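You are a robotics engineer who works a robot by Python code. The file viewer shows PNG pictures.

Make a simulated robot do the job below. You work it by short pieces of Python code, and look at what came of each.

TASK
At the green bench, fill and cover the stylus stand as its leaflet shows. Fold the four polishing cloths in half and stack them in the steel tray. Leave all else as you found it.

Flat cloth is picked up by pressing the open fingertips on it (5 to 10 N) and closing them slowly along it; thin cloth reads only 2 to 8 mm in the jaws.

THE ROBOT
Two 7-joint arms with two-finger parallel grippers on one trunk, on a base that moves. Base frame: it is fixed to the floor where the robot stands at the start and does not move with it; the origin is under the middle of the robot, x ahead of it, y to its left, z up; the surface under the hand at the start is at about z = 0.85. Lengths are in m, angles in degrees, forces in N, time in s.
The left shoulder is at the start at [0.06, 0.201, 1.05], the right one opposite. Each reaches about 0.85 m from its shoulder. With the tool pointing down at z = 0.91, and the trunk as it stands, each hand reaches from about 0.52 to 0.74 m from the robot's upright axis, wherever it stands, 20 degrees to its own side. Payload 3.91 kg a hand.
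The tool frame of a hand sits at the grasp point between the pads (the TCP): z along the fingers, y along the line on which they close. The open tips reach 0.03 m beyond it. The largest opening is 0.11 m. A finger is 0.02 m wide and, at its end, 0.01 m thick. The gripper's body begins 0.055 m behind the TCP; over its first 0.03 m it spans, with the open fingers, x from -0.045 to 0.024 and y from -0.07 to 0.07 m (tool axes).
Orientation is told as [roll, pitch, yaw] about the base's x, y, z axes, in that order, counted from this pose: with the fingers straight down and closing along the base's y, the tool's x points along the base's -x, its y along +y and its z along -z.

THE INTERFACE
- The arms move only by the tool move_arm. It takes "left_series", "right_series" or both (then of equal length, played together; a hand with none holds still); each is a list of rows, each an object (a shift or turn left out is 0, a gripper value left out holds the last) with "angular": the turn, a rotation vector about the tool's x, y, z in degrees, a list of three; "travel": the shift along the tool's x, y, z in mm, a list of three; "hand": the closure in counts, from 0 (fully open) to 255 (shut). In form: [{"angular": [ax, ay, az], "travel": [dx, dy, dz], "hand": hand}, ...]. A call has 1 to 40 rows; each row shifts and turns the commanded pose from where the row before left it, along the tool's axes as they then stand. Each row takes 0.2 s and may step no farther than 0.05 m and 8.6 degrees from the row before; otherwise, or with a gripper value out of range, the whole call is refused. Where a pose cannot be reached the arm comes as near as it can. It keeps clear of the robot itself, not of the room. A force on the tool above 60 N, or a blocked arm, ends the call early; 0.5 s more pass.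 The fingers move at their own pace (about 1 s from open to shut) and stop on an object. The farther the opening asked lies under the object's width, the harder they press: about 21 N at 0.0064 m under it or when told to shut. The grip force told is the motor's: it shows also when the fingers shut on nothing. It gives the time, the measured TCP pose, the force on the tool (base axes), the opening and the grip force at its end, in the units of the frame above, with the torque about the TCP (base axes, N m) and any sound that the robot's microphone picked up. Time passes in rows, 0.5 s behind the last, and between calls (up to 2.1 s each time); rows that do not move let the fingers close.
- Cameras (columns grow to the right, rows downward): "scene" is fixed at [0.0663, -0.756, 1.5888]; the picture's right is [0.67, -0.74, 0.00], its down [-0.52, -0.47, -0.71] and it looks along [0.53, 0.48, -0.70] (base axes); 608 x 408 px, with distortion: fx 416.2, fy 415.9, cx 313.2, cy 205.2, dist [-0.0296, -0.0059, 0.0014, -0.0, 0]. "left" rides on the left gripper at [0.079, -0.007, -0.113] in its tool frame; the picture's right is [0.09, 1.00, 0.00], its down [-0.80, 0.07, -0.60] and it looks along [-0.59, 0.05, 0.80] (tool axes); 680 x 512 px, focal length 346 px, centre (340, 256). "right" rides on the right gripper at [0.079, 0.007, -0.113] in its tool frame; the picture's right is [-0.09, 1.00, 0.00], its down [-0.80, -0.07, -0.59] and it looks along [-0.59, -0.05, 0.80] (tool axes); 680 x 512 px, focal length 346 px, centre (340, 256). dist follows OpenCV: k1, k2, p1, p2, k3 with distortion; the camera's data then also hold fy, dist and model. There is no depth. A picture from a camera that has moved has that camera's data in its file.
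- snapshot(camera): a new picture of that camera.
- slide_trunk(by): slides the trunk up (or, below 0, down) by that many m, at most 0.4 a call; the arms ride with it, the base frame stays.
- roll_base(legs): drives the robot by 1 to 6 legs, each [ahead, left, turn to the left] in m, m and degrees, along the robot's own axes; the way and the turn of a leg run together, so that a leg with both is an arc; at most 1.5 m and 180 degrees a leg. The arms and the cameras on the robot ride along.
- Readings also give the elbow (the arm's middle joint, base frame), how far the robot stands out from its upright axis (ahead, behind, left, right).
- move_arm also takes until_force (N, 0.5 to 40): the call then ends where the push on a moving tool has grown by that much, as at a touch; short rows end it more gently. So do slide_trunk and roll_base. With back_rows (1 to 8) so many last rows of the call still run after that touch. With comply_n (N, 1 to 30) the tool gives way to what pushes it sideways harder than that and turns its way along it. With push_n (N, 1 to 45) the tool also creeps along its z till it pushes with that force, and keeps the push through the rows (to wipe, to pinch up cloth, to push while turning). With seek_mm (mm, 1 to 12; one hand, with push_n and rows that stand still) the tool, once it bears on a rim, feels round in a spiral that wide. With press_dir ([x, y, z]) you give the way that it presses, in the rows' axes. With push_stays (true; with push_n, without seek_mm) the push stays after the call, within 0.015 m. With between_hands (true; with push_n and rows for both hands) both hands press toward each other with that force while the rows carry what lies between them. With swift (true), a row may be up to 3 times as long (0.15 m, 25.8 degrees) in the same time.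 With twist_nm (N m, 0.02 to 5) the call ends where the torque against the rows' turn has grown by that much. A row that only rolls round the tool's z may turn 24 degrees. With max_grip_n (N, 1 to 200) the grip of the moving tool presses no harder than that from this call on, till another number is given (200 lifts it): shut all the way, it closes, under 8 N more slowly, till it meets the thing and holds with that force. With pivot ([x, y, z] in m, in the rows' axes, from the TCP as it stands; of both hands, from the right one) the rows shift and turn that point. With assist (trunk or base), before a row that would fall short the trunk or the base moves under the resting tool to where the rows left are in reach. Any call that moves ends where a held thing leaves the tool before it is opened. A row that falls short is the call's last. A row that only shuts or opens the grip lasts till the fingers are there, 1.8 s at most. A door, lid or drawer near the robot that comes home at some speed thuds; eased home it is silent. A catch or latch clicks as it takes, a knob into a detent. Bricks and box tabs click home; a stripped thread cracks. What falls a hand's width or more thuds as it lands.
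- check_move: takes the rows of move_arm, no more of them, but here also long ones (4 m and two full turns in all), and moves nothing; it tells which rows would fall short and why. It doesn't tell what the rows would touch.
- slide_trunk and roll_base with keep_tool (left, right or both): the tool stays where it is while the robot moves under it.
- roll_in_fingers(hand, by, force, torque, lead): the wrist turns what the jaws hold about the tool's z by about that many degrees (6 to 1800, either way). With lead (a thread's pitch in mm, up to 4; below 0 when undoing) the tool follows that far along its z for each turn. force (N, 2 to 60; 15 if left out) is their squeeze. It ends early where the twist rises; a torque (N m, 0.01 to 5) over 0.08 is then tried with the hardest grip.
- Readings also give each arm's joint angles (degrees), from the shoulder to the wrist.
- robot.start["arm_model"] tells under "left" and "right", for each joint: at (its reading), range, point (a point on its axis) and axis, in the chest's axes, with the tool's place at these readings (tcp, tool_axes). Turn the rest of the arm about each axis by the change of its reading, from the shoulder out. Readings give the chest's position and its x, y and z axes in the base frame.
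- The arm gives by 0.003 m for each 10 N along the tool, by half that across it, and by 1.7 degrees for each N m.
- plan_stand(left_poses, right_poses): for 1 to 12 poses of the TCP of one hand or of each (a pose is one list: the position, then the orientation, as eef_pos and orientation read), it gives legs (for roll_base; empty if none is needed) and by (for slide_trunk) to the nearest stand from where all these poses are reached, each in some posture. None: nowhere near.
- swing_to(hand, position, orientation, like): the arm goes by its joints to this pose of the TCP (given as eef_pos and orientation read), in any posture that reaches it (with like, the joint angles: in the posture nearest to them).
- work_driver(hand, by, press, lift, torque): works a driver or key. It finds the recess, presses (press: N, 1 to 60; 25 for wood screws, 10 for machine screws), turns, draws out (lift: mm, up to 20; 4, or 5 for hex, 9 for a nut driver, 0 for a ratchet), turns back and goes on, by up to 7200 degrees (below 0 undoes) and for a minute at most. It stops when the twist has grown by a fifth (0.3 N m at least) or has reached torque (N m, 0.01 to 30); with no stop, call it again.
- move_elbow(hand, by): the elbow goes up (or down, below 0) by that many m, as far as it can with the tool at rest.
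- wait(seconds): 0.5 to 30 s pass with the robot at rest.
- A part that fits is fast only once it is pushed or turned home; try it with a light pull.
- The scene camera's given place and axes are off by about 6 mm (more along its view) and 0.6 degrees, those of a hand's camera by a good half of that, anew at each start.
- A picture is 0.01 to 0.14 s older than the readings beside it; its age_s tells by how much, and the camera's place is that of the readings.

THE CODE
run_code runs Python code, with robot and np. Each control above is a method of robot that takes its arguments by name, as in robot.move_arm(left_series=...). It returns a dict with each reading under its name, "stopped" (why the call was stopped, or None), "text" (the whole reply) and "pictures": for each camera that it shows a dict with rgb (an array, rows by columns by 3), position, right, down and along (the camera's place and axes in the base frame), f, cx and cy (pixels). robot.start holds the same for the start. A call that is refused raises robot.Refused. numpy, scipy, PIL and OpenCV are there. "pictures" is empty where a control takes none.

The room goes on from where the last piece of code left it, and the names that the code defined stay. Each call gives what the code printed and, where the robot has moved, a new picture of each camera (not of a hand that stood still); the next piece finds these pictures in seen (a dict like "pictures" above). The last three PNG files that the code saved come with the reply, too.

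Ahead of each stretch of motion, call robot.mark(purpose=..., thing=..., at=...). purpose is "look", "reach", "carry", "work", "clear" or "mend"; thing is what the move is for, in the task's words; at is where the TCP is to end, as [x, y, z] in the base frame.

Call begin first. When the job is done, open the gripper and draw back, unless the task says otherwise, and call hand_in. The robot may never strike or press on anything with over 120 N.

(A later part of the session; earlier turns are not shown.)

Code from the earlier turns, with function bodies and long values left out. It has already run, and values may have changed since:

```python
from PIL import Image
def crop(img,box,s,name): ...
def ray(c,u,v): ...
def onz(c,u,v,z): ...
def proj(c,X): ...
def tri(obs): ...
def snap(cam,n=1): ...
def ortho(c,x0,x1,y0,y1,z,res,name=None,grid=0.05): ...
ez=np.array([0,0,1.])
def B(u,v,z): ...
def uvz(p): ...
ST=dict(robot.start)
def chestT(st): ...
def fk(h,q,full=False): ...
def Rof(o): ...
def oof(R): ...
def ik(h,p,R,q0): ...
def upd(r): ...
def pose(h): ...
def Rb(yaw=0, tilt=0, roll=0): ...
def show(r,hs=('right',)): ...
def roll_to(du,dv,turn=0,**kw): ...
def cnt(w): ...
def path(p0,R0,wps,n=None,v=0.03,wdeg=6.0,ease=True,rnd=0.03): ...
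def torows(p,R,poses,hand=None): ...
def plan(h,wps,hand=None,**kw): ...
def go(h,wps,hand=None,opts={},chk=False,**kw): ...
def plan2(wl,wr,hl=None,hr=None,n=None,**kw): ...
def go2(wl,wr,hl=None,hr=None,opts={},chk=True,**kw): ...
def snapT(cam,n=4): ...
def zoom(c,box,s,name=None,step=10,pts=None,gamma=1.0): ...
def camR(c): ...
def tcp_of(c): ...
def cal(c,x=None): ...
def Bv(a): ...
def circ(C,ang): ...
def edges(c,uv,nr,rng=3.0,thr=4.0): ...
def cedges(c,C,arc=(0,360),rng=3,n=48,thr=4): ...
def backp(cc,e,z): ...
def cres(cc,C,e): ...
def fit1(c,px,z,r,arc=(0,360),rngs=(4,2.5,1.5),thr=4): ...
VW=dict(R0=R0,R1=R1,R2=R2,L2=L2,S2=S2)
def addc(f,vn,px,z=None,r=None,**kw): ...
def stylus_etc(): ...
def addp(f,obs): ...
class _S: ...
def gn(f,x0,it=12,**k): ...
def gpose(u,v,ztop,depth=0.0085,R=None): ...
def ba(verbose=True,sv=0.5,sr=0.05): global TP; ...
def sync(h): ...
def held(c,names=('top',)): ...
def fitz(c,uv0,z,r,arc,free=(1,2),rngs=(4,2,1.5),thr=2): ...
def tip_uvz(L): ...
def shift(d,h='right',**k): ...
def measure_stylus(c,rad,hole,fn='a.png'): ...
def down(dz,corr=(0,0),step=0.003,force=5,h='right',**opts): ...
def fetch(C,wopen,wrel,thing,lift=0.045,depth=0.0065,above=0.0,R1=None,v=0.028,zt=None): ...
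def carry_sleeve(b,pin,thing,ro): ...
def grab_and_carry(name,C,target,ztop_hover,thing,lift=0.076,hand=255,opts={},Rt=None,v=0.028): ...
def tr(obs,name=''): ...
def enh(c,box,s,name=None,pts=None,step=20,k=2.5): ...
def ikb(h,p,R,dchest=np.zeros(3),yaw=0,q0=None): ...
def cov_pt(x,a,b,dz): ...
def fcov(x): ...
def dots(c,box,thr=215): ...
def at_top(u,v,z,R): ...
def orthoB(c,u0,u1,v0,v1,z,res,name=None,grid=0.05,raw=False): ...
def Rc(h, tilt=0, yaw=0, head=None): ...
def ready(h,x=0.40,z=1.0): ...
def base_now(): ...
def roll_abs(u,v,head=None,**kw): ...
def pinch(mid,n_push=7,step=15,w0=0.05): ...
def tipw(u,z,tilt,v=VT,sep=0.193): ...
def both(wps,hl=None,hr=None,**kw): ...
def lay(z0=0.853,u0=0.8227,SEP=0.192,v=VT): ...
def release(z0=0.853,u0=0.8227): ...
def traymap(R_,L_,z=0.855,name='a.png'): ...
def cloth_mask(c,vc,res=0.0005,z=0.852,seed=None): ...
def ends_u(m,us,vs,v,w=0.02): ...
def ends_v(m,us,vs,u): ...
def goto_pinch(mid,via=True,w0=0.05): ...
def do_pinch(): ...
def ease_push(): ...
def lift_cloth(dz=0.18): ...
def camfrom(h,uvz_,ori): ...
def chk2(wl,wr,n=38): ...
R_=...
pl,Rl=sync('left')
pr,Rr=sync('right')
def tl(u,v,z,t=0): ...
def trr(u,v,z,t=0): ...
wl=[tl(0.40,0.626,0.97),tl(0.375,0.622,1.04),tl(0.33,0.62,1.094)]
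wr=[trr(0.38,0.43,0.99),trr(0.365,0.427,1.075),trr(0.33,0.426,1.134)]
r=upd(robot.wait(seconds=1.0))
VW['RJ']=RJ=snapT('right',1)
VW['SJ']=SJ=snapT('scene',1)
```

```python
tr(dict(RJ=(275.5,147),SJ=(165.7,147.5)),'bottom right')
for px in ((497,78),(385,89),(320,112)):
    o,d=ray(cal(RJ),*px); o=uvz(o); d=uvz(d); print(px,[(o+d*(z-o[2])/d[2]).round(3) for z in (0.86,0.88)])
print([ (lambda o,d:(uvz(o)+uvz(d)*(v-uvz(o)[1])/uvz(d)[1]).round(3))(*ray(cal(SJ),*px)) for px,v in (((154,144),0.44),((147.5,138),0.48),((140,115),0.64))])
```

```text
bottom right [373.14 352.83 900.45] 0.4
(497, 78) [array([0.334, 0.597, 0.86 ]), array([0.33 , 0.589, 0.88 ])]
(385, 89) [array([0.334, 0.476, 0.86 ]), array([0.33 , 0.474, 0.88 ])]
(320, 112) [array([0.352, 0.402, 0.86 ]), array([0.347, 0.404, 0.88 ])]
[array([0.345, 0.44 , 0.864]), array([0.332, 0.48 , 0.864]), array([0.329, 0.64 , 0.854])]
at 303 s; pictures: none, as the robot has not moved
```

```python
sync('left'); sync('right')
r=go2([tl(0.45,0.622,1.105,8),tl(0.60,0.622,1.10,15)],[trr(0.44,0.427,1.115,8),trr(0.585,0.427,1.10,15)],255,255,v=0.016,rnd=0.04)
r=upd(robot.wait(seconds=0.8)); sync('left'); sync('right')
pl_=[(0.592,1.078),(0.555,1.052),(0.50,1.005),(0.44,0.945),(0.39,0.893),(0.362,0.866)]
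pr_=[(0.577,1.078),(0.538,1.056),(0.48,1.015),(0.412,0.957),(0.355,0.90),(0.323,0.864)]
r=go2([tl(u,0.622,z,15) for u,z in pl_],[trr(u,0.4285,z,15) for u,z in pr_],255,255,v=0.013,rnd=0.02)
SJ=snapT('scene',2); zoom(SJ,(110,70,260,170),8,'a.png')
```

```text
t 308.3 stopped: None
left uvz [0.5924 0.622  1.129 ] ori [14.8, 0.1, -113.0] F [ 0.3 -0.5  0.2] T [-0.02  0.02 -0.09] w 0.0027 g 5.1 q [-19.6, 28.8, 6.0, 74.2, -28.3, 73.3, -60.9]
right uvz [0.5778 0.4257 1.1301] ori [-0.2, -15.1, -23.2] F [ 0.   0.2 -1. ] T [-0.   -0.02  0.  ] w 0.0027 g 4.4 q [-18.3, 27.6, 11.5, 77.2, -31.6, 73.8, 34.8]
  | left joints allow a turn about the tool's z of: [120.0, -280.0]
  | right joints allow a turn about the tool's z of: [150.0, -220.0]
  | stops so far: 2
t 316.9 stopped: None
left uvz [0.3554 0.6215 0.894 ] ori [15.1, -0.1, -113.0] F [ 0.5 -0.5  0.2] T [-0.01  0.05 -0.09] w 0.0027 g 5.4 q [-36.6, 24.6, -9.1, 141.2, -65.6, 22.7, -1.7]
right uvz [0.316  0.4283 0.8922] ori [0.2, -15.3, -23.3] F [ 0.2 -0.  -0.6] T [ 0.02 -0.01  0.  ] w 0.0027 g 4.7 q [-35.7, 25.4, 3.4, 145.9, -72.9, 27.9, 107.7]
  | left joints allow a turn about the tool's z of: [180.0, -310.0]
  | right joints allow a turn about the tool's z of: [190.0, -280.0]
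  | stops so far: 2
at 317 s; pictures: scene, right, left, a.png
```

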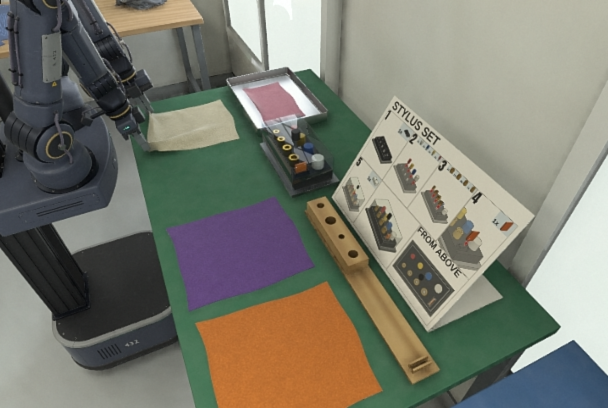

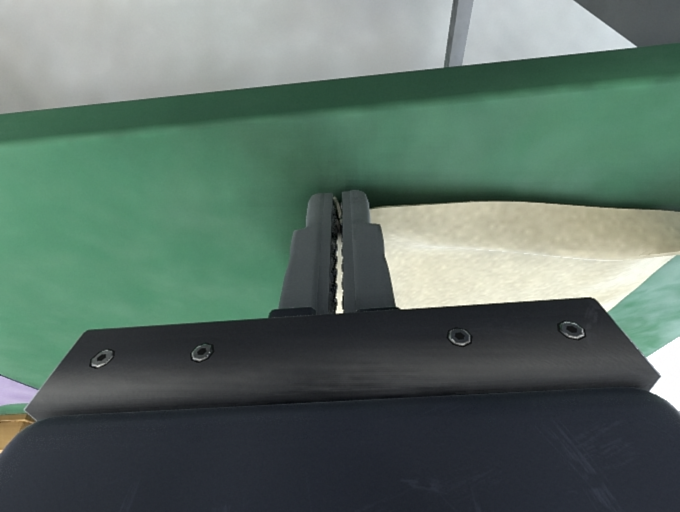

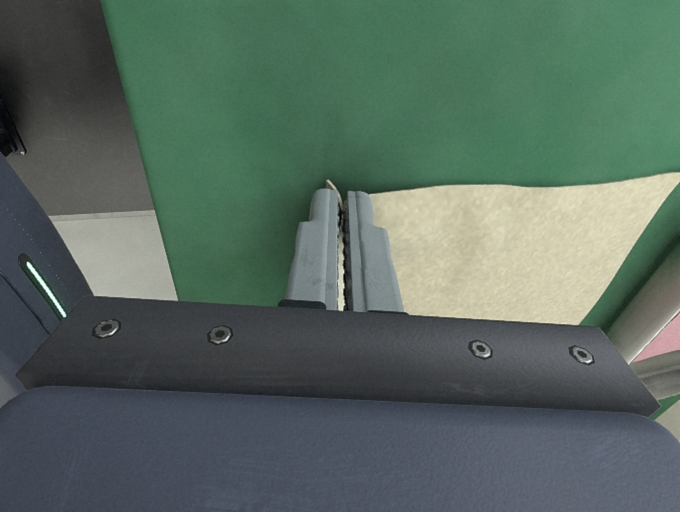

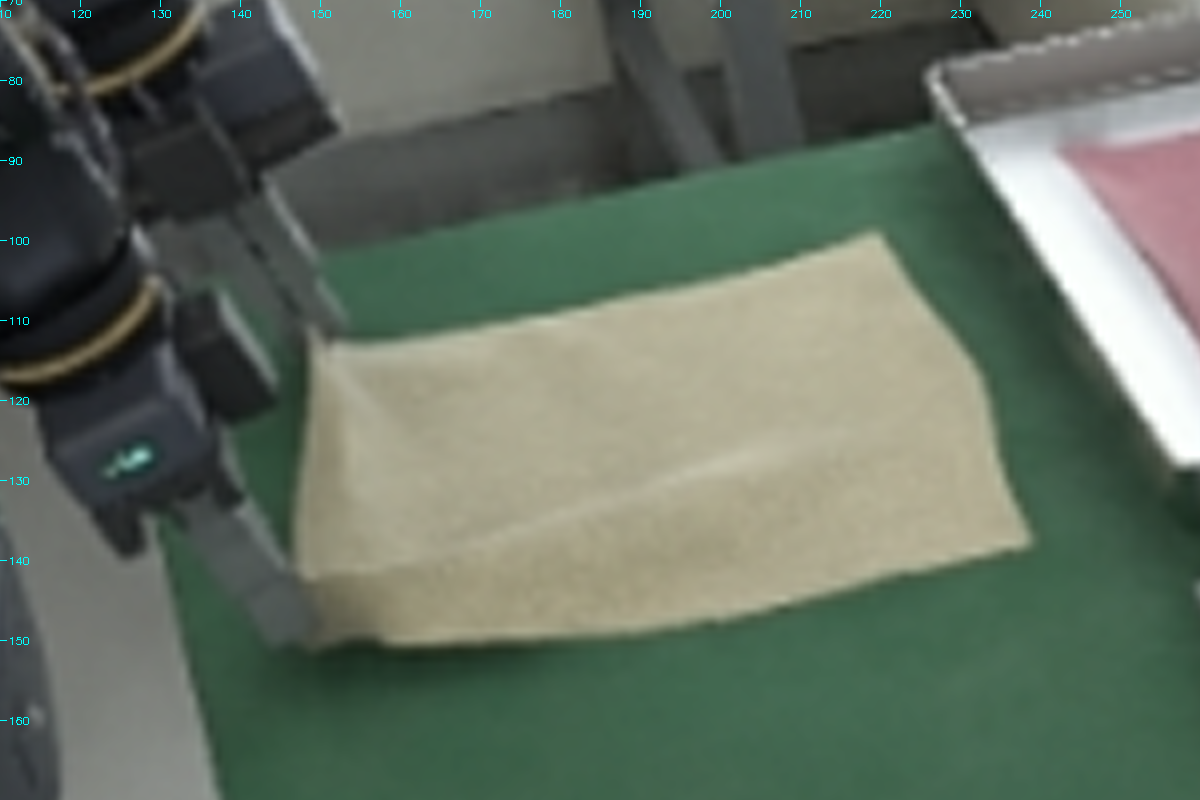

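```python
r=upd(robot.move_arm(left_series=[dict(hand=cnt(0.022))],right_series=[dict(hand=cnt(0.03))])); sync('left'); sync('right')
wl=[tl(0.352,0.622,0.905,15),(B(0.40,0.615,0.975),Rc('left',5)),(B(0.455,0.60,0.985),Rc('left'))]
wr=[trr(0.317,0.428,0.905,15),(B(0.37,0.415,0.975),Rb(25,5)),(B(0.455,0.40,0.985),Rc('right'))]
r=go2(wl,wr,lambda i,n:None if i<5 else cnt(0.05),lambda i,n:None if i<5 else cnt(0.05),v=0.018,wdeg=6.2,rnd=0.02)
RK_=snapT('right',2); LK=snapT('left',2); SK=snapT('scene',4)
Image.fromarray(np.hstack([orthoB(c,0.28,0.64,0.34,0.68,0.852,0.00065,grid=0.05) for c in (LK,RK_,SK)])).save('a.png')
```

```text
t 323.2 stopped: None
left uvz [0.4538 0.6    0.9858] ori [0.2, 0.1, -113.0] F [ 0.7 -0.2 -0.2] T [-0.04  0.05 -0.08] w 0.0498 g 0.1 q [-21.8, 26.0, 3.9, 107.0, -23.7, 58.0, -50.4]
right uvz [0.4556 0.4012 0.9856] ori [0.1, 0.2, 67.0] F [ 0.1  0.2 -0.9] T [-0.03  0.02 -0.01] w 0.0498 g 0.2 q [-2.2, 25.0, 23.2, 108.5, -32.3, 61.4, -46.4]
  | left joints allow a turn about the tool's z of: [160.0, -300.0]
  | right joints allow a turn about the tool's z of: [300.0, -150.0]
  | stops so far: 2
at 323 s; pictures: scene, right, left, a.png
```

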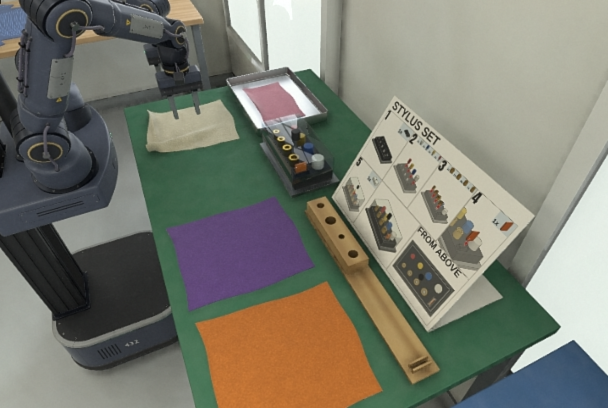

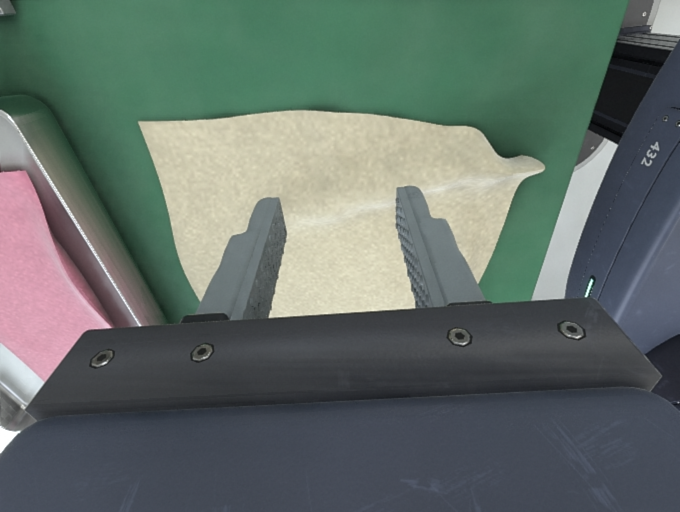

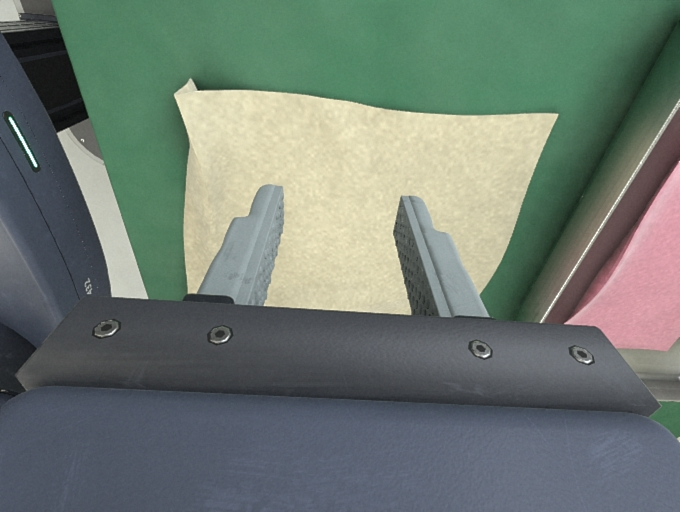

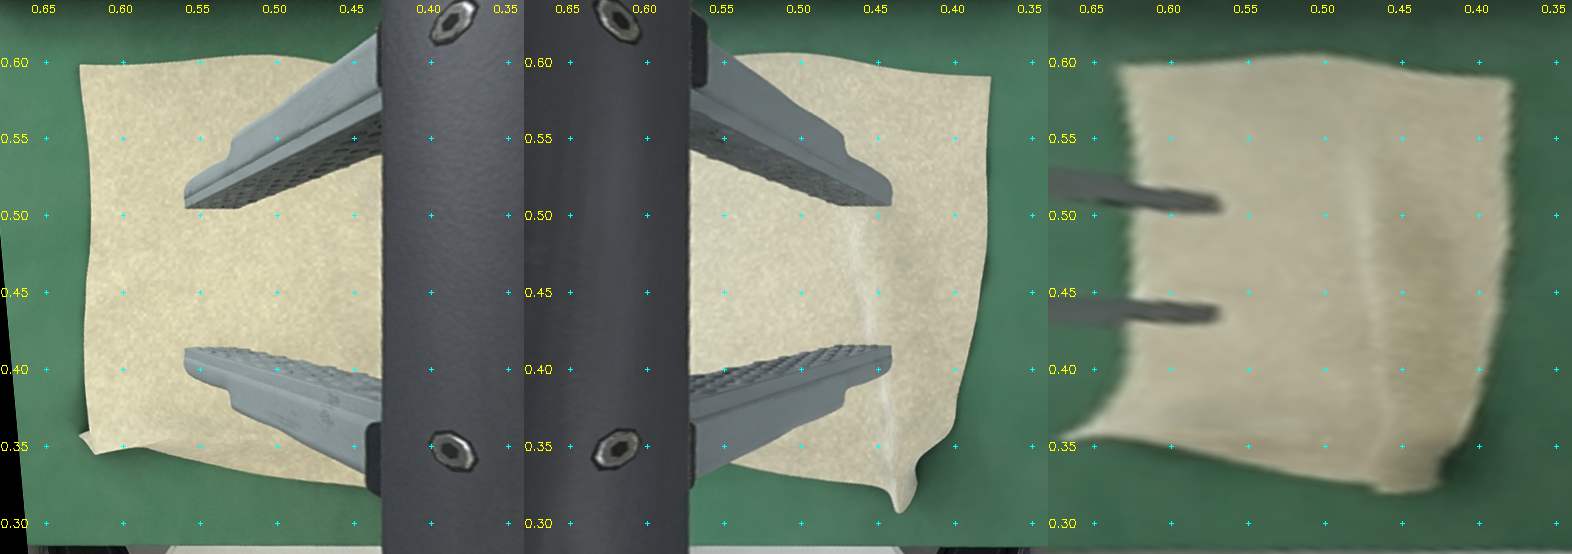

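```python
def gather(w0=0.05,push=6.5):
    ws=np.linspace(w0,0.011,8)[1:]
    rows=[dict(travel=[0,0,0])]*5+[dict(travel=[0.06*(-1)**i,0,0],hand=cnt(w)) for i,w in enumerate(ws)]
    r=upd(robot.move_arm(left_series=rows,right_series=rows,push_n=push)); show(r,('left','right'))
    R_=snapT('right',2); L_=snapT('left',2); return R_,L_
sync('left'); sync('right'); yaw=-1.8
r=go2([(B(0.4580,0.598,0.887),Rc('left',0,yaw))],[(B(0.4524,0.409,0.887),Rc('right',0,yaw))],cnt(0.05),cnt(0.05),v=0.024)
RM,LM=gather()
```

```text
t 325.0 stopped: None
left uvz [0.4578 0.5975 0.8872] ori [0.1, -0.3, -114.7] F [ 0.5 -0.3  0.4] T [-0.02  0.01 -0.09] w 0.0498 g 0.0 q [-19.5, 38.1, 0.7, 111.2, -29.4, 41.5, -48.0]
right uvz [0.4522 0.4088 0.8865] ori [-0.2, 0.0, 65.3] F [ 0.   0.  -0.9] T [-0.01 -0.    0.  ] w 0.0498 g 0.2 q [-3.9, 36.5, 16.1, 114.2, -42.6, 45.2, -36.0]
  | left joints allow a turn about the tool's z of: [150.0, -300.0]
  | right joints allow a turn about the tool's z of: [300.0, -150.0]
  | stops so far: 2
t 328.4 stopped: stopped in row 12 (right hand): the held thing left the tool; the commanded pose is now the measured one
left uvz [0.4581 0.5974 0.8819] ori [0.1, -0.3, -114.8] F [ 0.4 -0.7  1.6] T [-0.05  0.03 -0.08] w 0.0101 g 1.3 q [-19.4, 38.8, 0.5, 111.2, -29.8, 40.7, -47.8]
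right uvz [0.453  0.4097 0.8818] ori [-0.1, -0.2, 65.6] F [ 0.7 -0.2  1.5] T [-0.04 -0.01  0.  ] w 0.009 g 0.2 q [-3.8, 37.2, 15.9, 114.1, -42.9, 44.6, -36.1]
  | left joints allow a turn about the tool's z of: [150.0, -300.0]
  | right joints allow a turn about the tool's z of: [300.0, -150.0]
  | stops so far: 2
  | stopped in row 12 (right hand): the held thing left the tool; the commanded pose is now the measured one
at 328 s; pictures: scene, right, left
```

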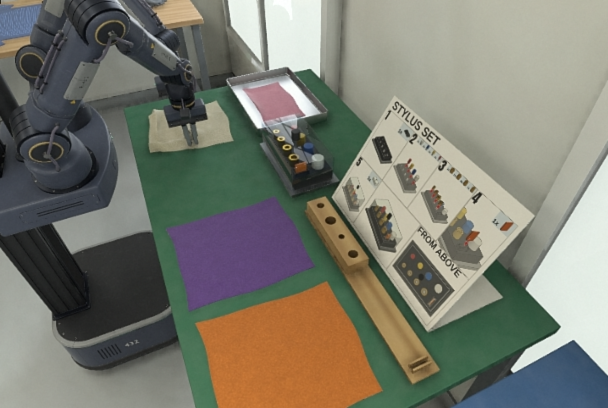

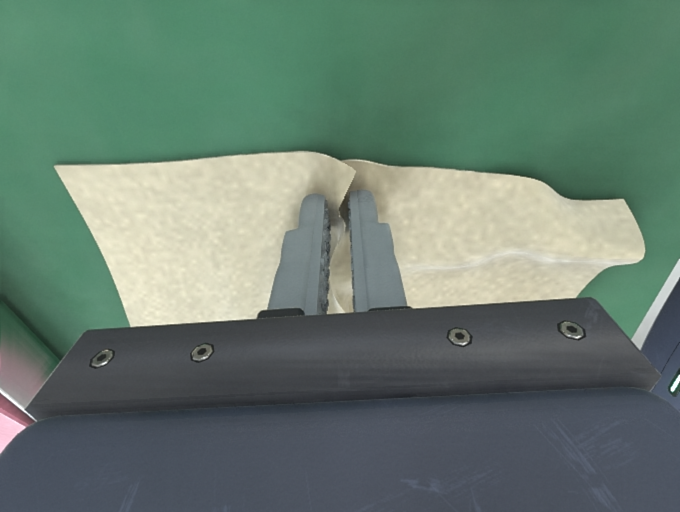

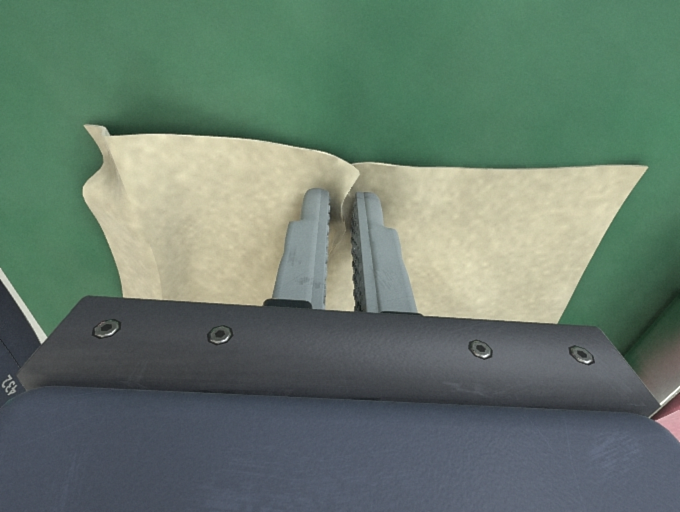

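```python
print('R far',backp(cal(RM),[(53.5,165)],0.852).round(4),'L far',backp(cal(LM),[(648,165.5)],0.852).round(4))
def shut_unloaded():
    f=[max(0,ST[h+'_wrist_force'][2]-b) for h,b in(('left',0.2),('right',-0.8))]
    mk=lambda x:[dict(travel=[0,0,-(x*0.33+0.2)]),dict(travel=[0,0,0]),dict(travel=[0,0,0]),dict(hand=255),dict(travel=[0,0,0])]
    r=upd(robot.move_arm(left_series=mk(f[0]),right_series=mk(f[1]))); show(r,('left','right'))
shut_unloaded()
RM=snapT('right',1); LM=snapT('left',1); Image.fromarray(np.hstack([RM['rgb'][:330],LM['rgb'][:330]])).save('a.png')
```

```text
R far [[0.5696 0.3741 0.852 ]] L far [[0.585  0.6256 0.852 ]]
t 334.5 stopped: None
left uvz [0.4578 0.5975 0.8823] ori [0.1, -0.3, -114.7] F [ 1.1 -0.6  1.3] T [-0.02 -0.01 -0.09] w 0.0023 g 20.4 q [-19.4, 38.7, 0.5, 111.3, -29.8, 40.7, -47.8]
right uvz [0.4534 0.4094 0.8829] ori [0.1, -0.2, 65.6] F [-0.1  0.2 -0.6] T [-0.01  0.01  0.  ] w 0.0027 g 4.6 q [-3.7, 37.2, 16.0, 113.9, -42.6, 44.9, -36.5]
  | left joints allow a turn about the tool's z of: [150.0, -300.0]
  | right joints allow a turn about the tool's z of: [300.0, -150.0]
  | stops so far: 2
at 335 s; pictures: scene, right, left, a.png
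```

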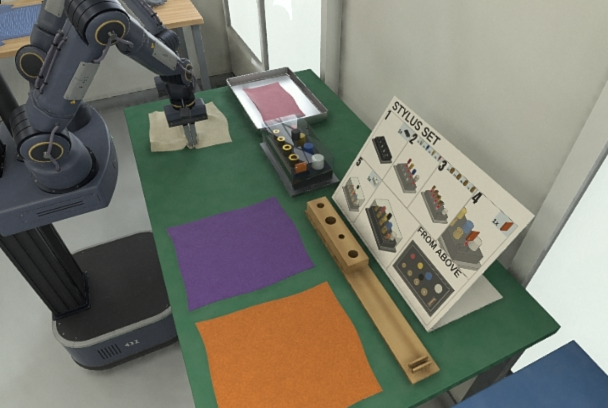

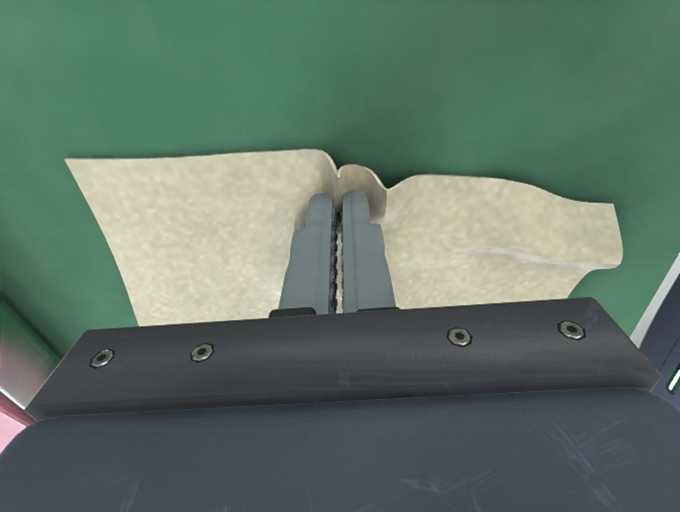

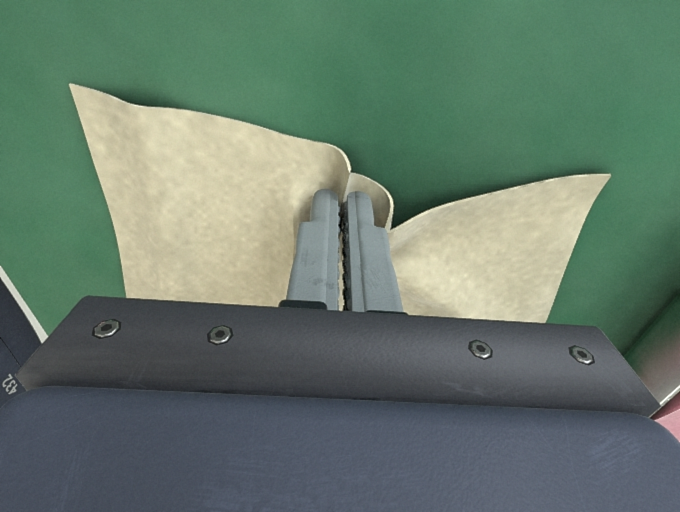

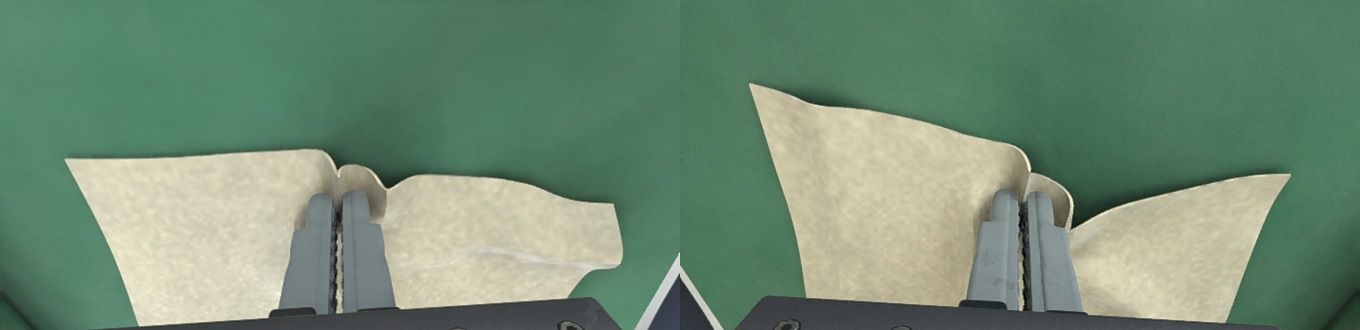

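```python
pl,Rl=sync('left'); pr,Rr=sync('right')
r=go2([(pl+0.06*ez,Rl)],[(pr+0.06*ez,Rr)],255,255,v=0.014)
RM=snapT('right',2); LM=snapT('left',2); Image.fromarray(np.hstack([zoom(RM,(0,0,680,330),1.2,step=50),zoom(LM,(0,0,680,330),1.2,step=50)])).save('a.png')
```

```text
t 336.3 stopped: None
left uvz [0.4581 0.598  0.9424] ori [0.0, -0.3, -114.7] F [ 0.7 -0.4  0.3] T [-0.02  0.03 -0.1 ] w 0.0023 g 21.0 q [-19.9, 31.2, 3.5, 108.9, -26.1, 50.9, -50.6]
right uvz [0.4533 0.4095 0.9426] ori [0.1, -0.2, 65.6] F [ 0.3  0.  -0.8] T [ 0.02  0.03 -0.01] w 0.0027 g 3.7 q [-3.4, 29.8, 20.3, 111.6, -35.8, 54.1, -41.4]
  | left joints allow a turn about the tool's z of: [150.0, -300.0]
  | right joints allow a turn about the tool's z of: [300.0, -150.0]
  | stops so far: 2
at 337 s; pictures: scene, right, left, a.png
```

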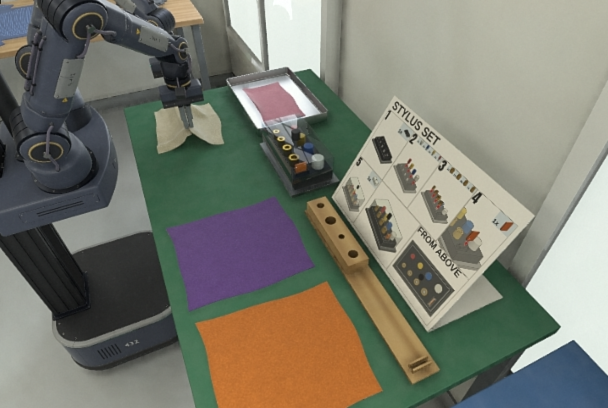

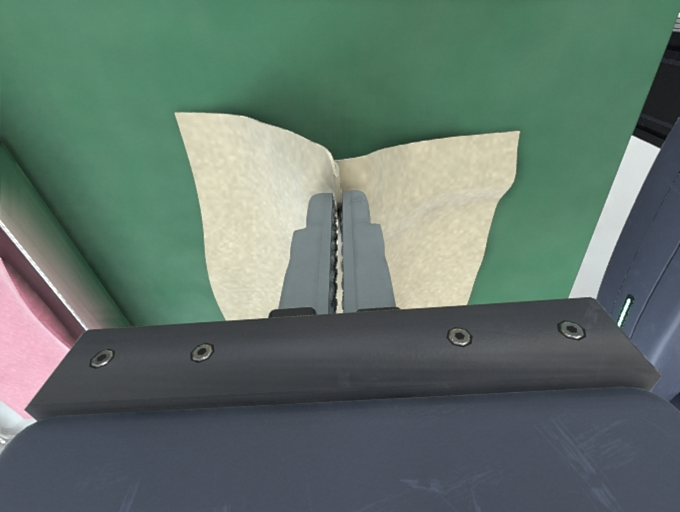

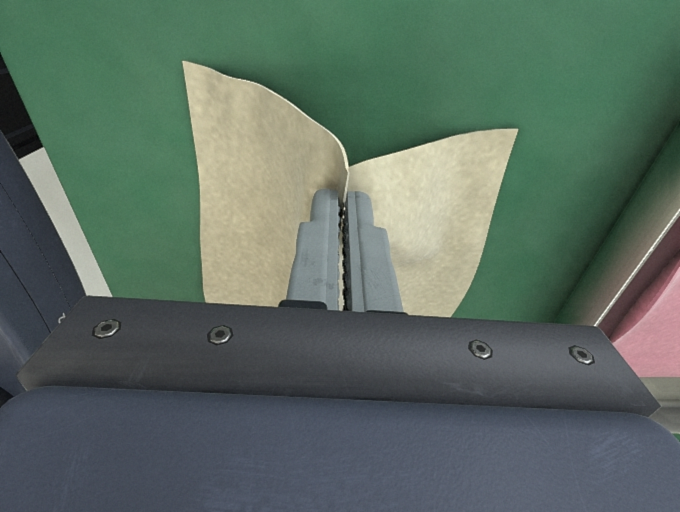

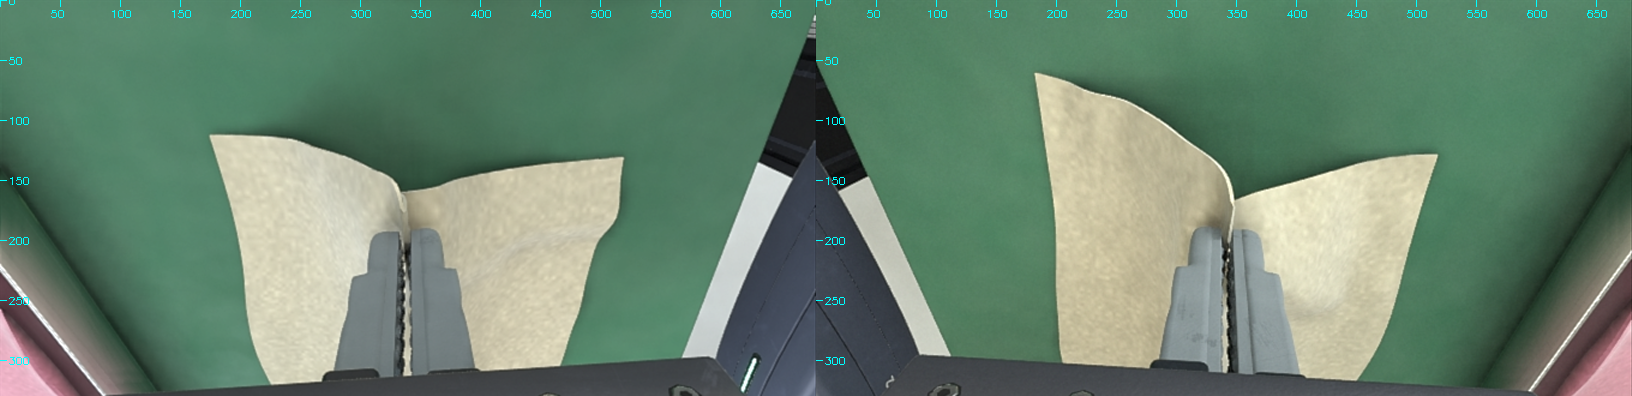

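```python
def halves(Rr_,Ll_,rf,rn,ln,lf,z=0.852):
    pl=uvz(tcp_of(Ll_)[0])[:2]; pr=uvz(tcp_of(Rr_)[0])[:2]; e2=(pl-pr)/np.linalg.norm(pl-pr); e1=np.array([e2[1],-e2[0]])
    for nm,c,px,p0 in(('R far',Rr_,rf,pr),('R near',Rr_,rn,pr),('L far',Ll_,lf,pl),('L near',Ll_,ln,pl)):
        q=backp(cal(c),[px],z)[0][:2]; print(nm,q.round(4),'across',round((q-p0)@e1*1000,1),'along',round((q-p0)@e2*1000,1))
halves(RM,LM,(174.3,112),(520,130.5),(182.3,60.3),(518.3,128.3))
print('pink then'); 
Image.fromarray(np.hstack([zoom(RM,(280,120,400,260),6,step=20),zoom(LM,(280,120,400,260),6,step=20)])).save('a.png')
```

```text
R far [0.5401 0.3717] across 87.3 along -35.5
R near [0.3493 0.4038] across -104.2 along -8.2
L far [0.5569 0.6218] across 97.9 along 26.3
L near [0.376 0.645] across -83.6 along 45.0
pink then
at 337 s; pictures: a.png
```

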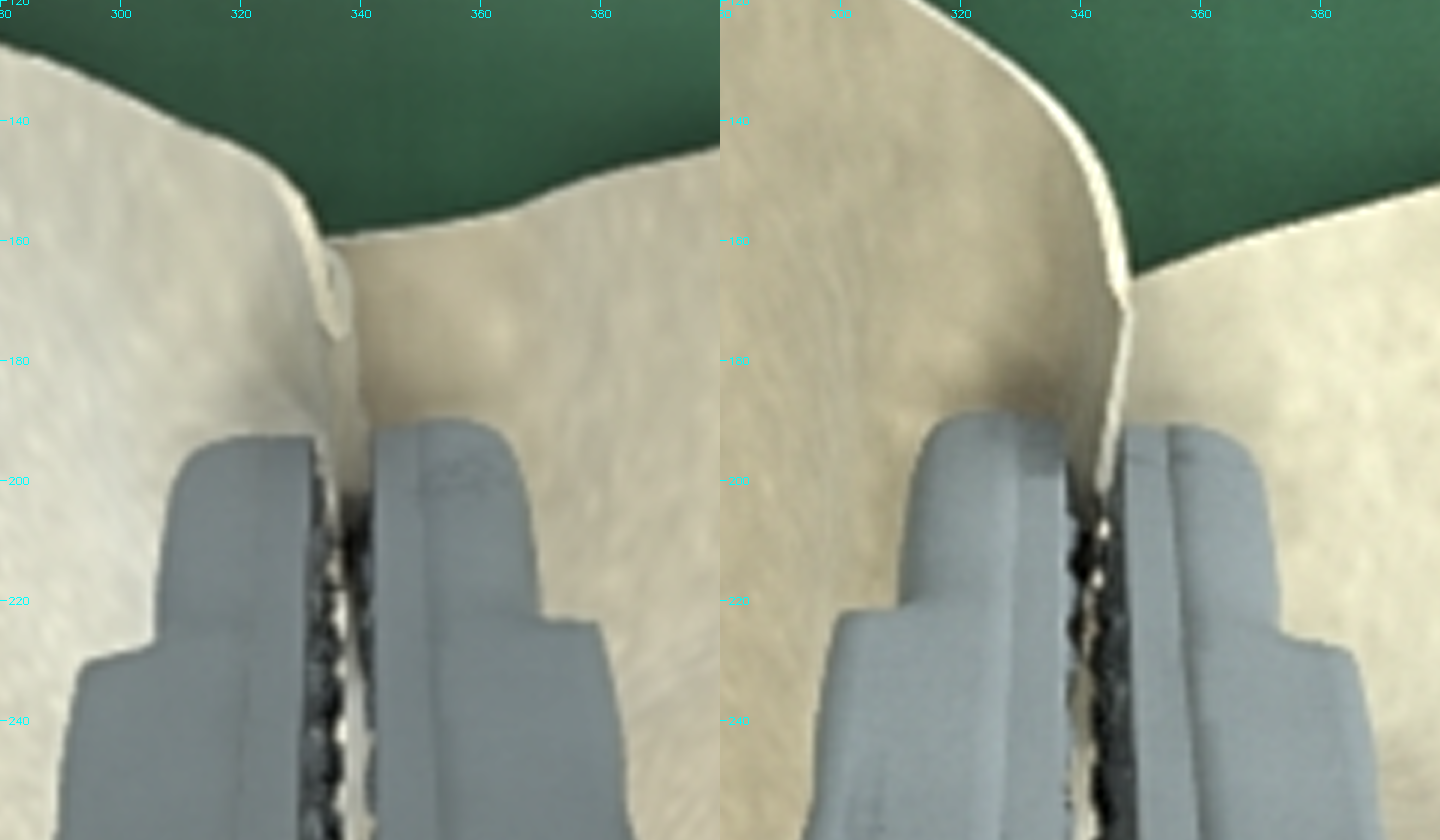

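```python
pl,Rl=sync('left'); pr,Rr=sync('right')
robot.mark(purpose='mend',thing='cream cloth',at=list(B(0.52,0.5,0.882)))
r=go2([(pl-0.022*ez,Rl)],[(pr-0.022*ez,Rr)],255,255,v=0.012)
r=upd(robot.move_arm(left_series=[dict(hand=cnt(0.016))],right_series=[dict(hand=cnt(0.016))])); pl,Rl=sync('left'); pr,Rr=sync('right')
r=go2([(pl+0.03*ez,Rl),(B(0.52,0.59,0.955),Rc('left'))],[(pr+0.03*ez,Rr),(B(0.51,0.405,0.955),Rc('right'))],v=0.016,rnd=0.015)
RN=snapT('right',2); LN=snapT('left',2); SN=snapT('scene',3)
Image.fromarray(np.hstack([orthoB(c,0.28,0.64,0.34,0.68,0.852,0.00065,grid=0.05) for c in (LN,RN,SN)])).save('a.png')
```

```text
t 337.8 stopped: None
left uvz [0.4581 0.5974 0.9201] ori [0.0, -0.3, -114.7] F [ 0.4 -0.1  0.4] T [-0.06 -0.01 -0.09] w 0.0023 g 21.3 q [-19.6, 33.9, 2.6, 110.0, -27.5, 47.1, -49.5]
right uvz [0.4527 0.4098 0.9205] ori [0.1, -0.2, 65.6] F [ 0.   0.2 -1. ] T [-0.02 -0.01 -0.01] w 0.0027 g 3.9 q [-3.6, 32.3, 18.8, 112.8, -38.1, 50.6, -39.6]
  | left joints allow a turn about the tool's z of: [150.0, -300.0]
  | right joints allow a turn about the tool's z of: [300.0, -150.0]
  | stops so far: 2
t 340.9 stopped: None
left uvz [0.5195 0.59   0.9553] ori [0.4, -0.1, -113.3] F [ 0.2 -0.3  0.3] T [-0.02 -0.01 -0.09] w 0.0164 g 0.0 q [-18.5, 37.3, 3.8, 95.1, -25.1, 57.5, -53.7]
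right uvz [0.5101 0.4053 0.9554] ori [-0.1, -0.1, 66.6] F [ 0.4  0.2 -0.8] T [-0.01  0.04 -0.01] w 0.0158 g 0.0 q [-2.4, 34.5, 19.9, 99.4, -35.2, 60.0, -48.2]
  | left joints allow a turn about the tool's z of: [140.0, -290.0]
  | right joints allow a turn about the tool's z of: [300.0, -140.0]
  | stops so far: 2
at 341 s; pictures: scene, right, left, a.png
```

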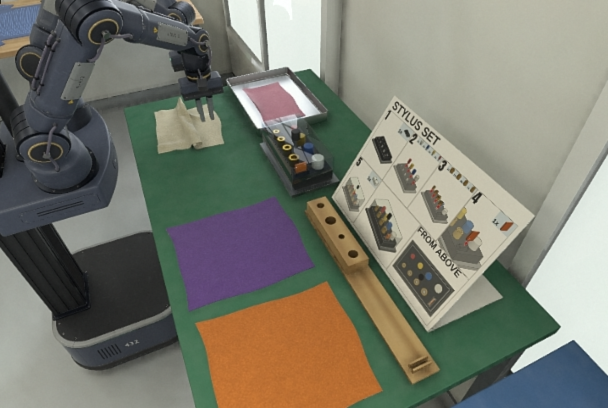

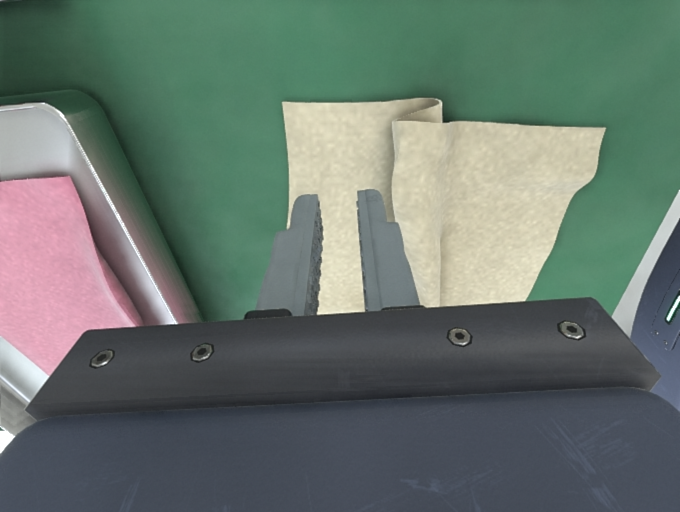

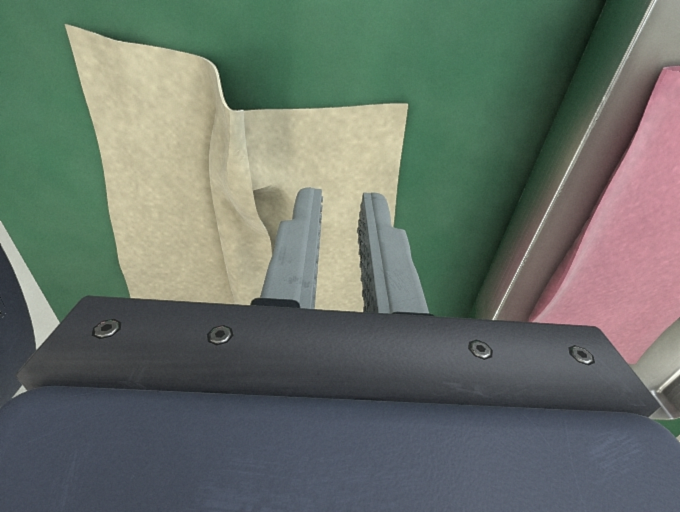

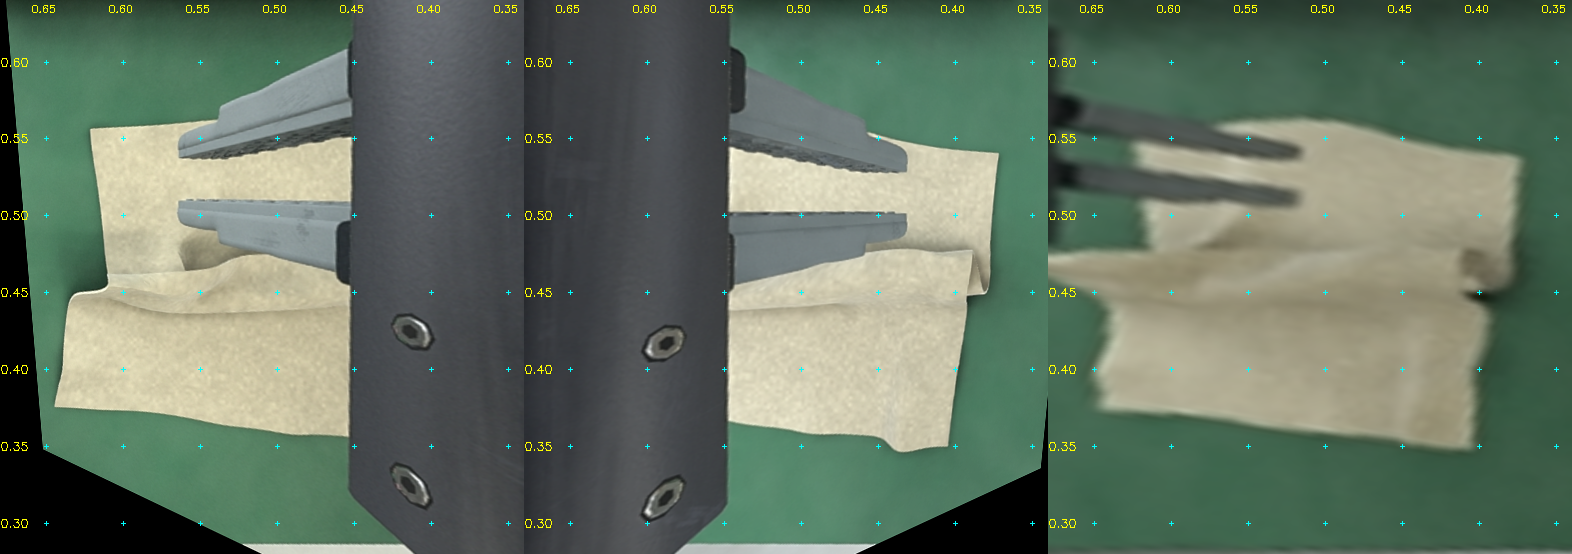

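```python
def drag(dl,dr,push=4,n=8):
    pl,Rl=sync('left'); pr,Rr=sync('right')
    s=(1-np.cos(np.pi*np.arange(1,n+1)/n))/2
    L=[dict(travel=[0,0,0])]*4+torows(pl,Rl,[(pl+B(dl[0],dl[1],0)*x,Rl) for x in s]); R_=[dict(travel=[0,0,0])]*4+torows(pr,Rr,[(pr+B(dr[0],dr[1],0)*x,Rr) for x in s])
    r=upd(robot.move_arm(left_series=L,right_series=R_,push_n=push)); show(r,('left','right'))
sync('left'); sync('right')
r=go2([(B(0.534,0.592,0.886),Rc('left'))],[(B(0.519,0.402,0.886),Rc('right'))],v=0.02)
drag((0.054,0.004),(0.061,0.004))
pl,Rl=sync('left'); pr,Rr=sync('right')
r=go2([(pl+0.055*ez,Rl),(B(0.40,0.612,0.94),Rc('left')),(B(0.398,0.612,0.90),Rc('left'))],[(pr+0.055*ez,Rr),(B(0.378,0.422,0.94),Rc('right')),(B(0.376,0.422,0.90),Rc('right'))],v=0.024,rnd=0.025)
RN=snapT('right',2); LN=snapT('left',2); SN=snapT('scene',3)
Image.fromarray(np.hstack([orthoB(c,0.28,0.64,0.34,0.68,0.852,0.00065,grid=0.05) for c in (LN,RN,SN)])).save('a.png')
```

```text
t 342.4 stopped: None
left uvz [0.5337 0.5922 0.8856] ori [0.0, 0.0, -112.8] F [ 0.8 -0.3  0.1] T [-0.03  0.04 -0.09] w 0.0164 g 0.0 q [-16.1, 45.9, 1.8, 94.5, -27.5, 49.1, -52.9]
right uvz [0.5183 0.4023 0.8864] ori [0.0, -0.1, 67.1] F [ 0.2  0.3 -0.7] T [-0.06  0.03 -0.01] w 0.0158 g 0.1 q [-1.5, 42.3, 16.1, 100.6, -40.3, 51.0, -46.3]
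  | left joints allow a turn about the tool's z of: [140.0, -290.0]
  | right joints allow a turn about the tool's z of: [300.0, -140.0]
  | stops so far: 2
t 345.3 stopped: None
left uvz [0.5864 0.5958 0.8816] ori [-0.2, 0.0, -112.8] F [-3.3  0.3  6.8] T [-0.01  0.1  -0.08] w 0.016 g 0.1 q [-13.4, 52.2, 2.7, 81.6, -26.6, 54.9, -58.0]
right uvz [0.5783 0.4061 0.8818] ori [0.1, -0.1, 67.1] F [-1.8 -0.4  1.4] T [ 0.    0.04 -0.01] w 0.0153 g 0.0 q [-1.3, 49.9, 16.2, 86.1, -39.1, 56.9, -52.1]
  | left joints allow a turn about the tool's z of: [130.0, -280.0]
  | right joints allow a turn about the tool's z of: [290.0, -130.0]
  | stops so far: 2
t 349.4 stopped: None
left uvz [0.3983 0.6122 0.8983] ori [0.0, 0.0, -112.8] F [ 0.6 -0.3  0.4] T [-0.02  0.02 -0.09] w 0.0164 g 0.1 q [-20.9, 30.2, 1.4, 123.2, -31.7, 38.8, -40.9]
right uvz [0.3769 0.4218 0.8979] ori [-0.1, -0.1, 67.1] F [ 0.1  0.1 -0.8] T [-0.01 -0.01 -0.01] w 0.0158 g 0.1 q [-10.1, 29.6, 16.4, 127.3, -41.9, 41.1, -28.5]
  | left joints allow a turn about the tool's z of: [160.0, -300.0]
  | right joints allow a turn about the tool's z of: [300.0, -160.0]
  | stops so far: 2
at 349 s; pictures: scene, right, left, a.png
```

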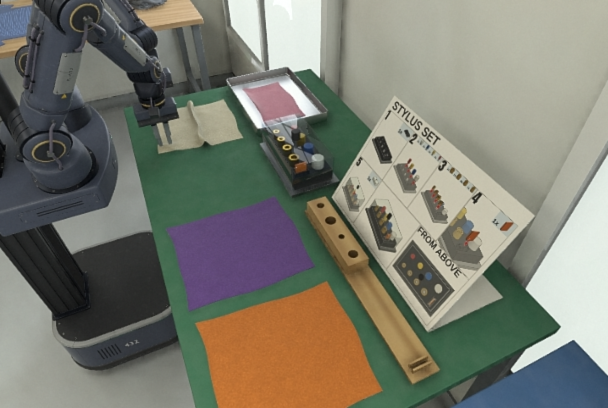

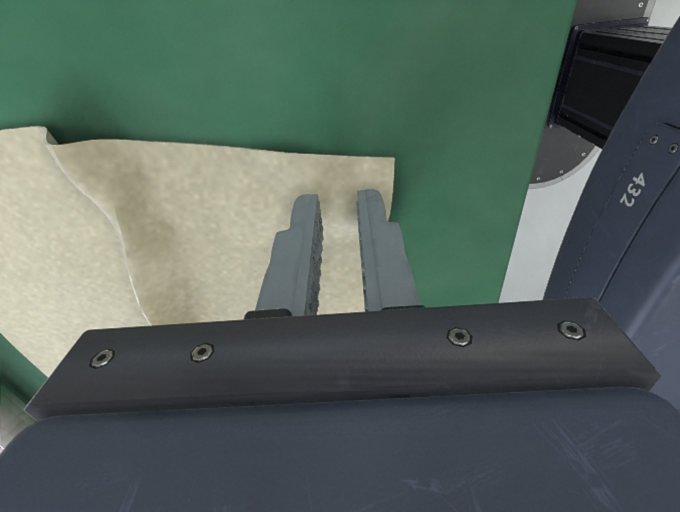

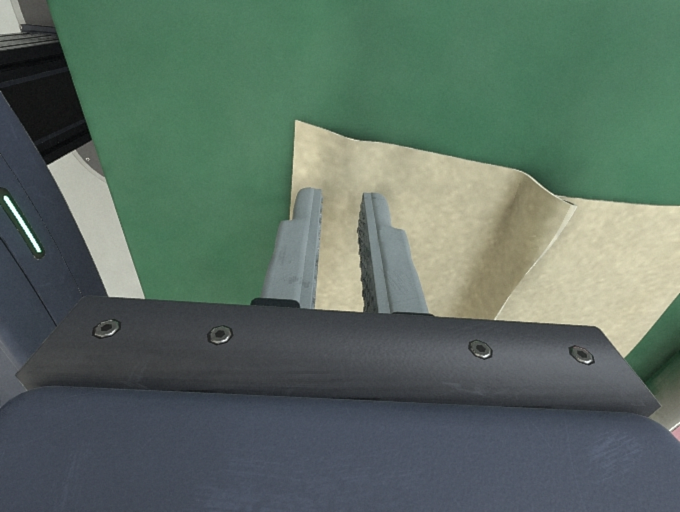

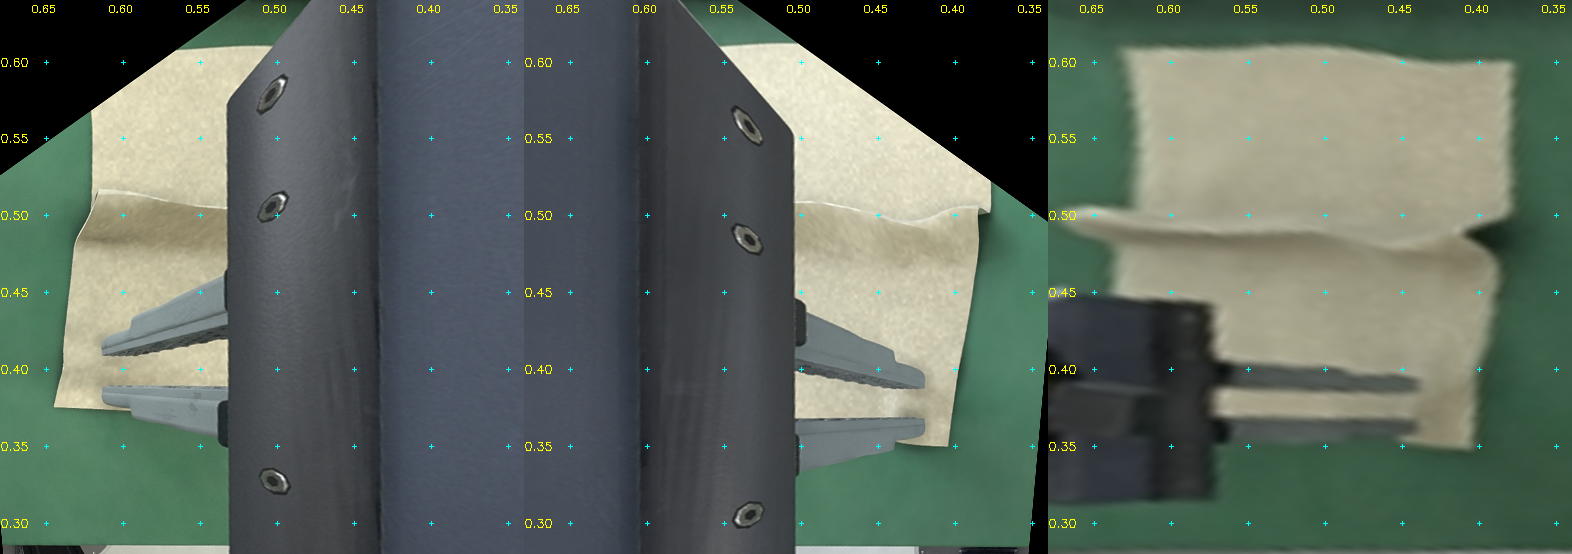

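```python
sync('left'); sync('right')
r=go2([(B(0.398,0.612,0.886),Rc('left'))],[(B(0.375,0.421,0.886),Rc('right'))],v=0.012)
drag((-0.060,-0.002),(-0.041,-0.012))
pl,Rl=sync('left'); pr,Rr=sync('right')
r=go2([(pl+0.04*ez,Rl),(B(0.455,0.60,0.965),Rc('left',0,-1.8))],[(pr+0.04*ez,Rr),(B(0.45,0.408,0.965),Rc('right',0,-1.8))],lambda i,n:None if i<3 else cnt(0.05),lambda i,n:None if i<3 else cnt(0.05),v=0.024,rnd=0.025)
RN=snapT('right',2); LN=snapT('left',2); SN=snapT('scene',3)
Image.fromarray(np.hstack([orthoB(c,0.28,0.64,0.34,0.68,0.852,0.00065,grid=0.05) for c in (LN,RN,SN)])).save('a.png')
```

```text
t 350.3 stopped: None
left uvz [0.3985 0.6119 0.8861] ori [0.0, 0.0, -112.8] F [ 0.8 -0.3  0.2] T [-0.02  0.06 -0.09] w 0.0164 g 0.2 q [-21.0, 32.2, 0.5, 123.5, -33.0, 36.5, -40.0]
right uvz [0.3743 0.4206 0.8857] ori [-0.1, -0.1, 67.0] F [ 0.1  0.3 -0.7] T [-0.03  0.01  0.  ] w 0.0158 g 0.0 q [-10.7, 31.2, 14.8, 128.2, -44.2, 38.7, -26.5]
  | left joints allow a turn about the tool's z of: [160.0, -300.0]
  | right joints allow a turn about the tool's z of: [300.0, -170.0]
  | stops so far: 2
t 353.2 stopped: None
left uvz [0.3397 0.6099 0.8817] ori [0.2, -0.5, -112.9] F [ 3.8 -0.7  4.8] T [-0.02 -0.03 -0.11] w 0.0162 g 0.0 q [-26.9, 28.9, -1.0, 134.4, -35.8, 30.3, -31.2]
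right uvz [0.3347 0.4098 0.8817] ori [-0.3, 0.1, 67.2] F [3.1 1.3 3.8] T [ 0.02 -0.04 -0.02] w 0.0155 g 0.1 q [-13.0, 28.1, 13.4, 136.3, -47.1, 34.5, -21.0]
  | left joints allow a turn about the tool's z of: [170.0, -300.0]
  | right joints allow a turn about the tool's z of: [300.0, -170.0]
  | stops so far: 2
t 355.7 stopped: None
left uvz [0.4535 0.6002 0.9632] ori [-0.3, -0.1, -115.0] F [ 0.5 -0.3  0.3] T [-0.02  0.01 -0.09] w 0.0504 g 0.0 q [-19.6, 28.5, 5.2, 108.4, -25.4, 54.8, -51.1]
right uvz [0.4488 0.4074 0.9631] ori [0.4, 0.1, 65.5] F [ 0.  -0.1 -1. ] T [ 0.02  0.01 -0.02] w 0.0498 g 0.2 q [-5.7, 26.6, 18.7, 111.1, -32.3, 56.8, -43.8]
  | left joints allow a turn about the tool's z of: [150.0, -300.0]
  | right joints allow a turn about the tool's z of: [300.0, -160.0]
  | stops so far: 2
at 356 s; pictures: scene, right, left, a.png
```

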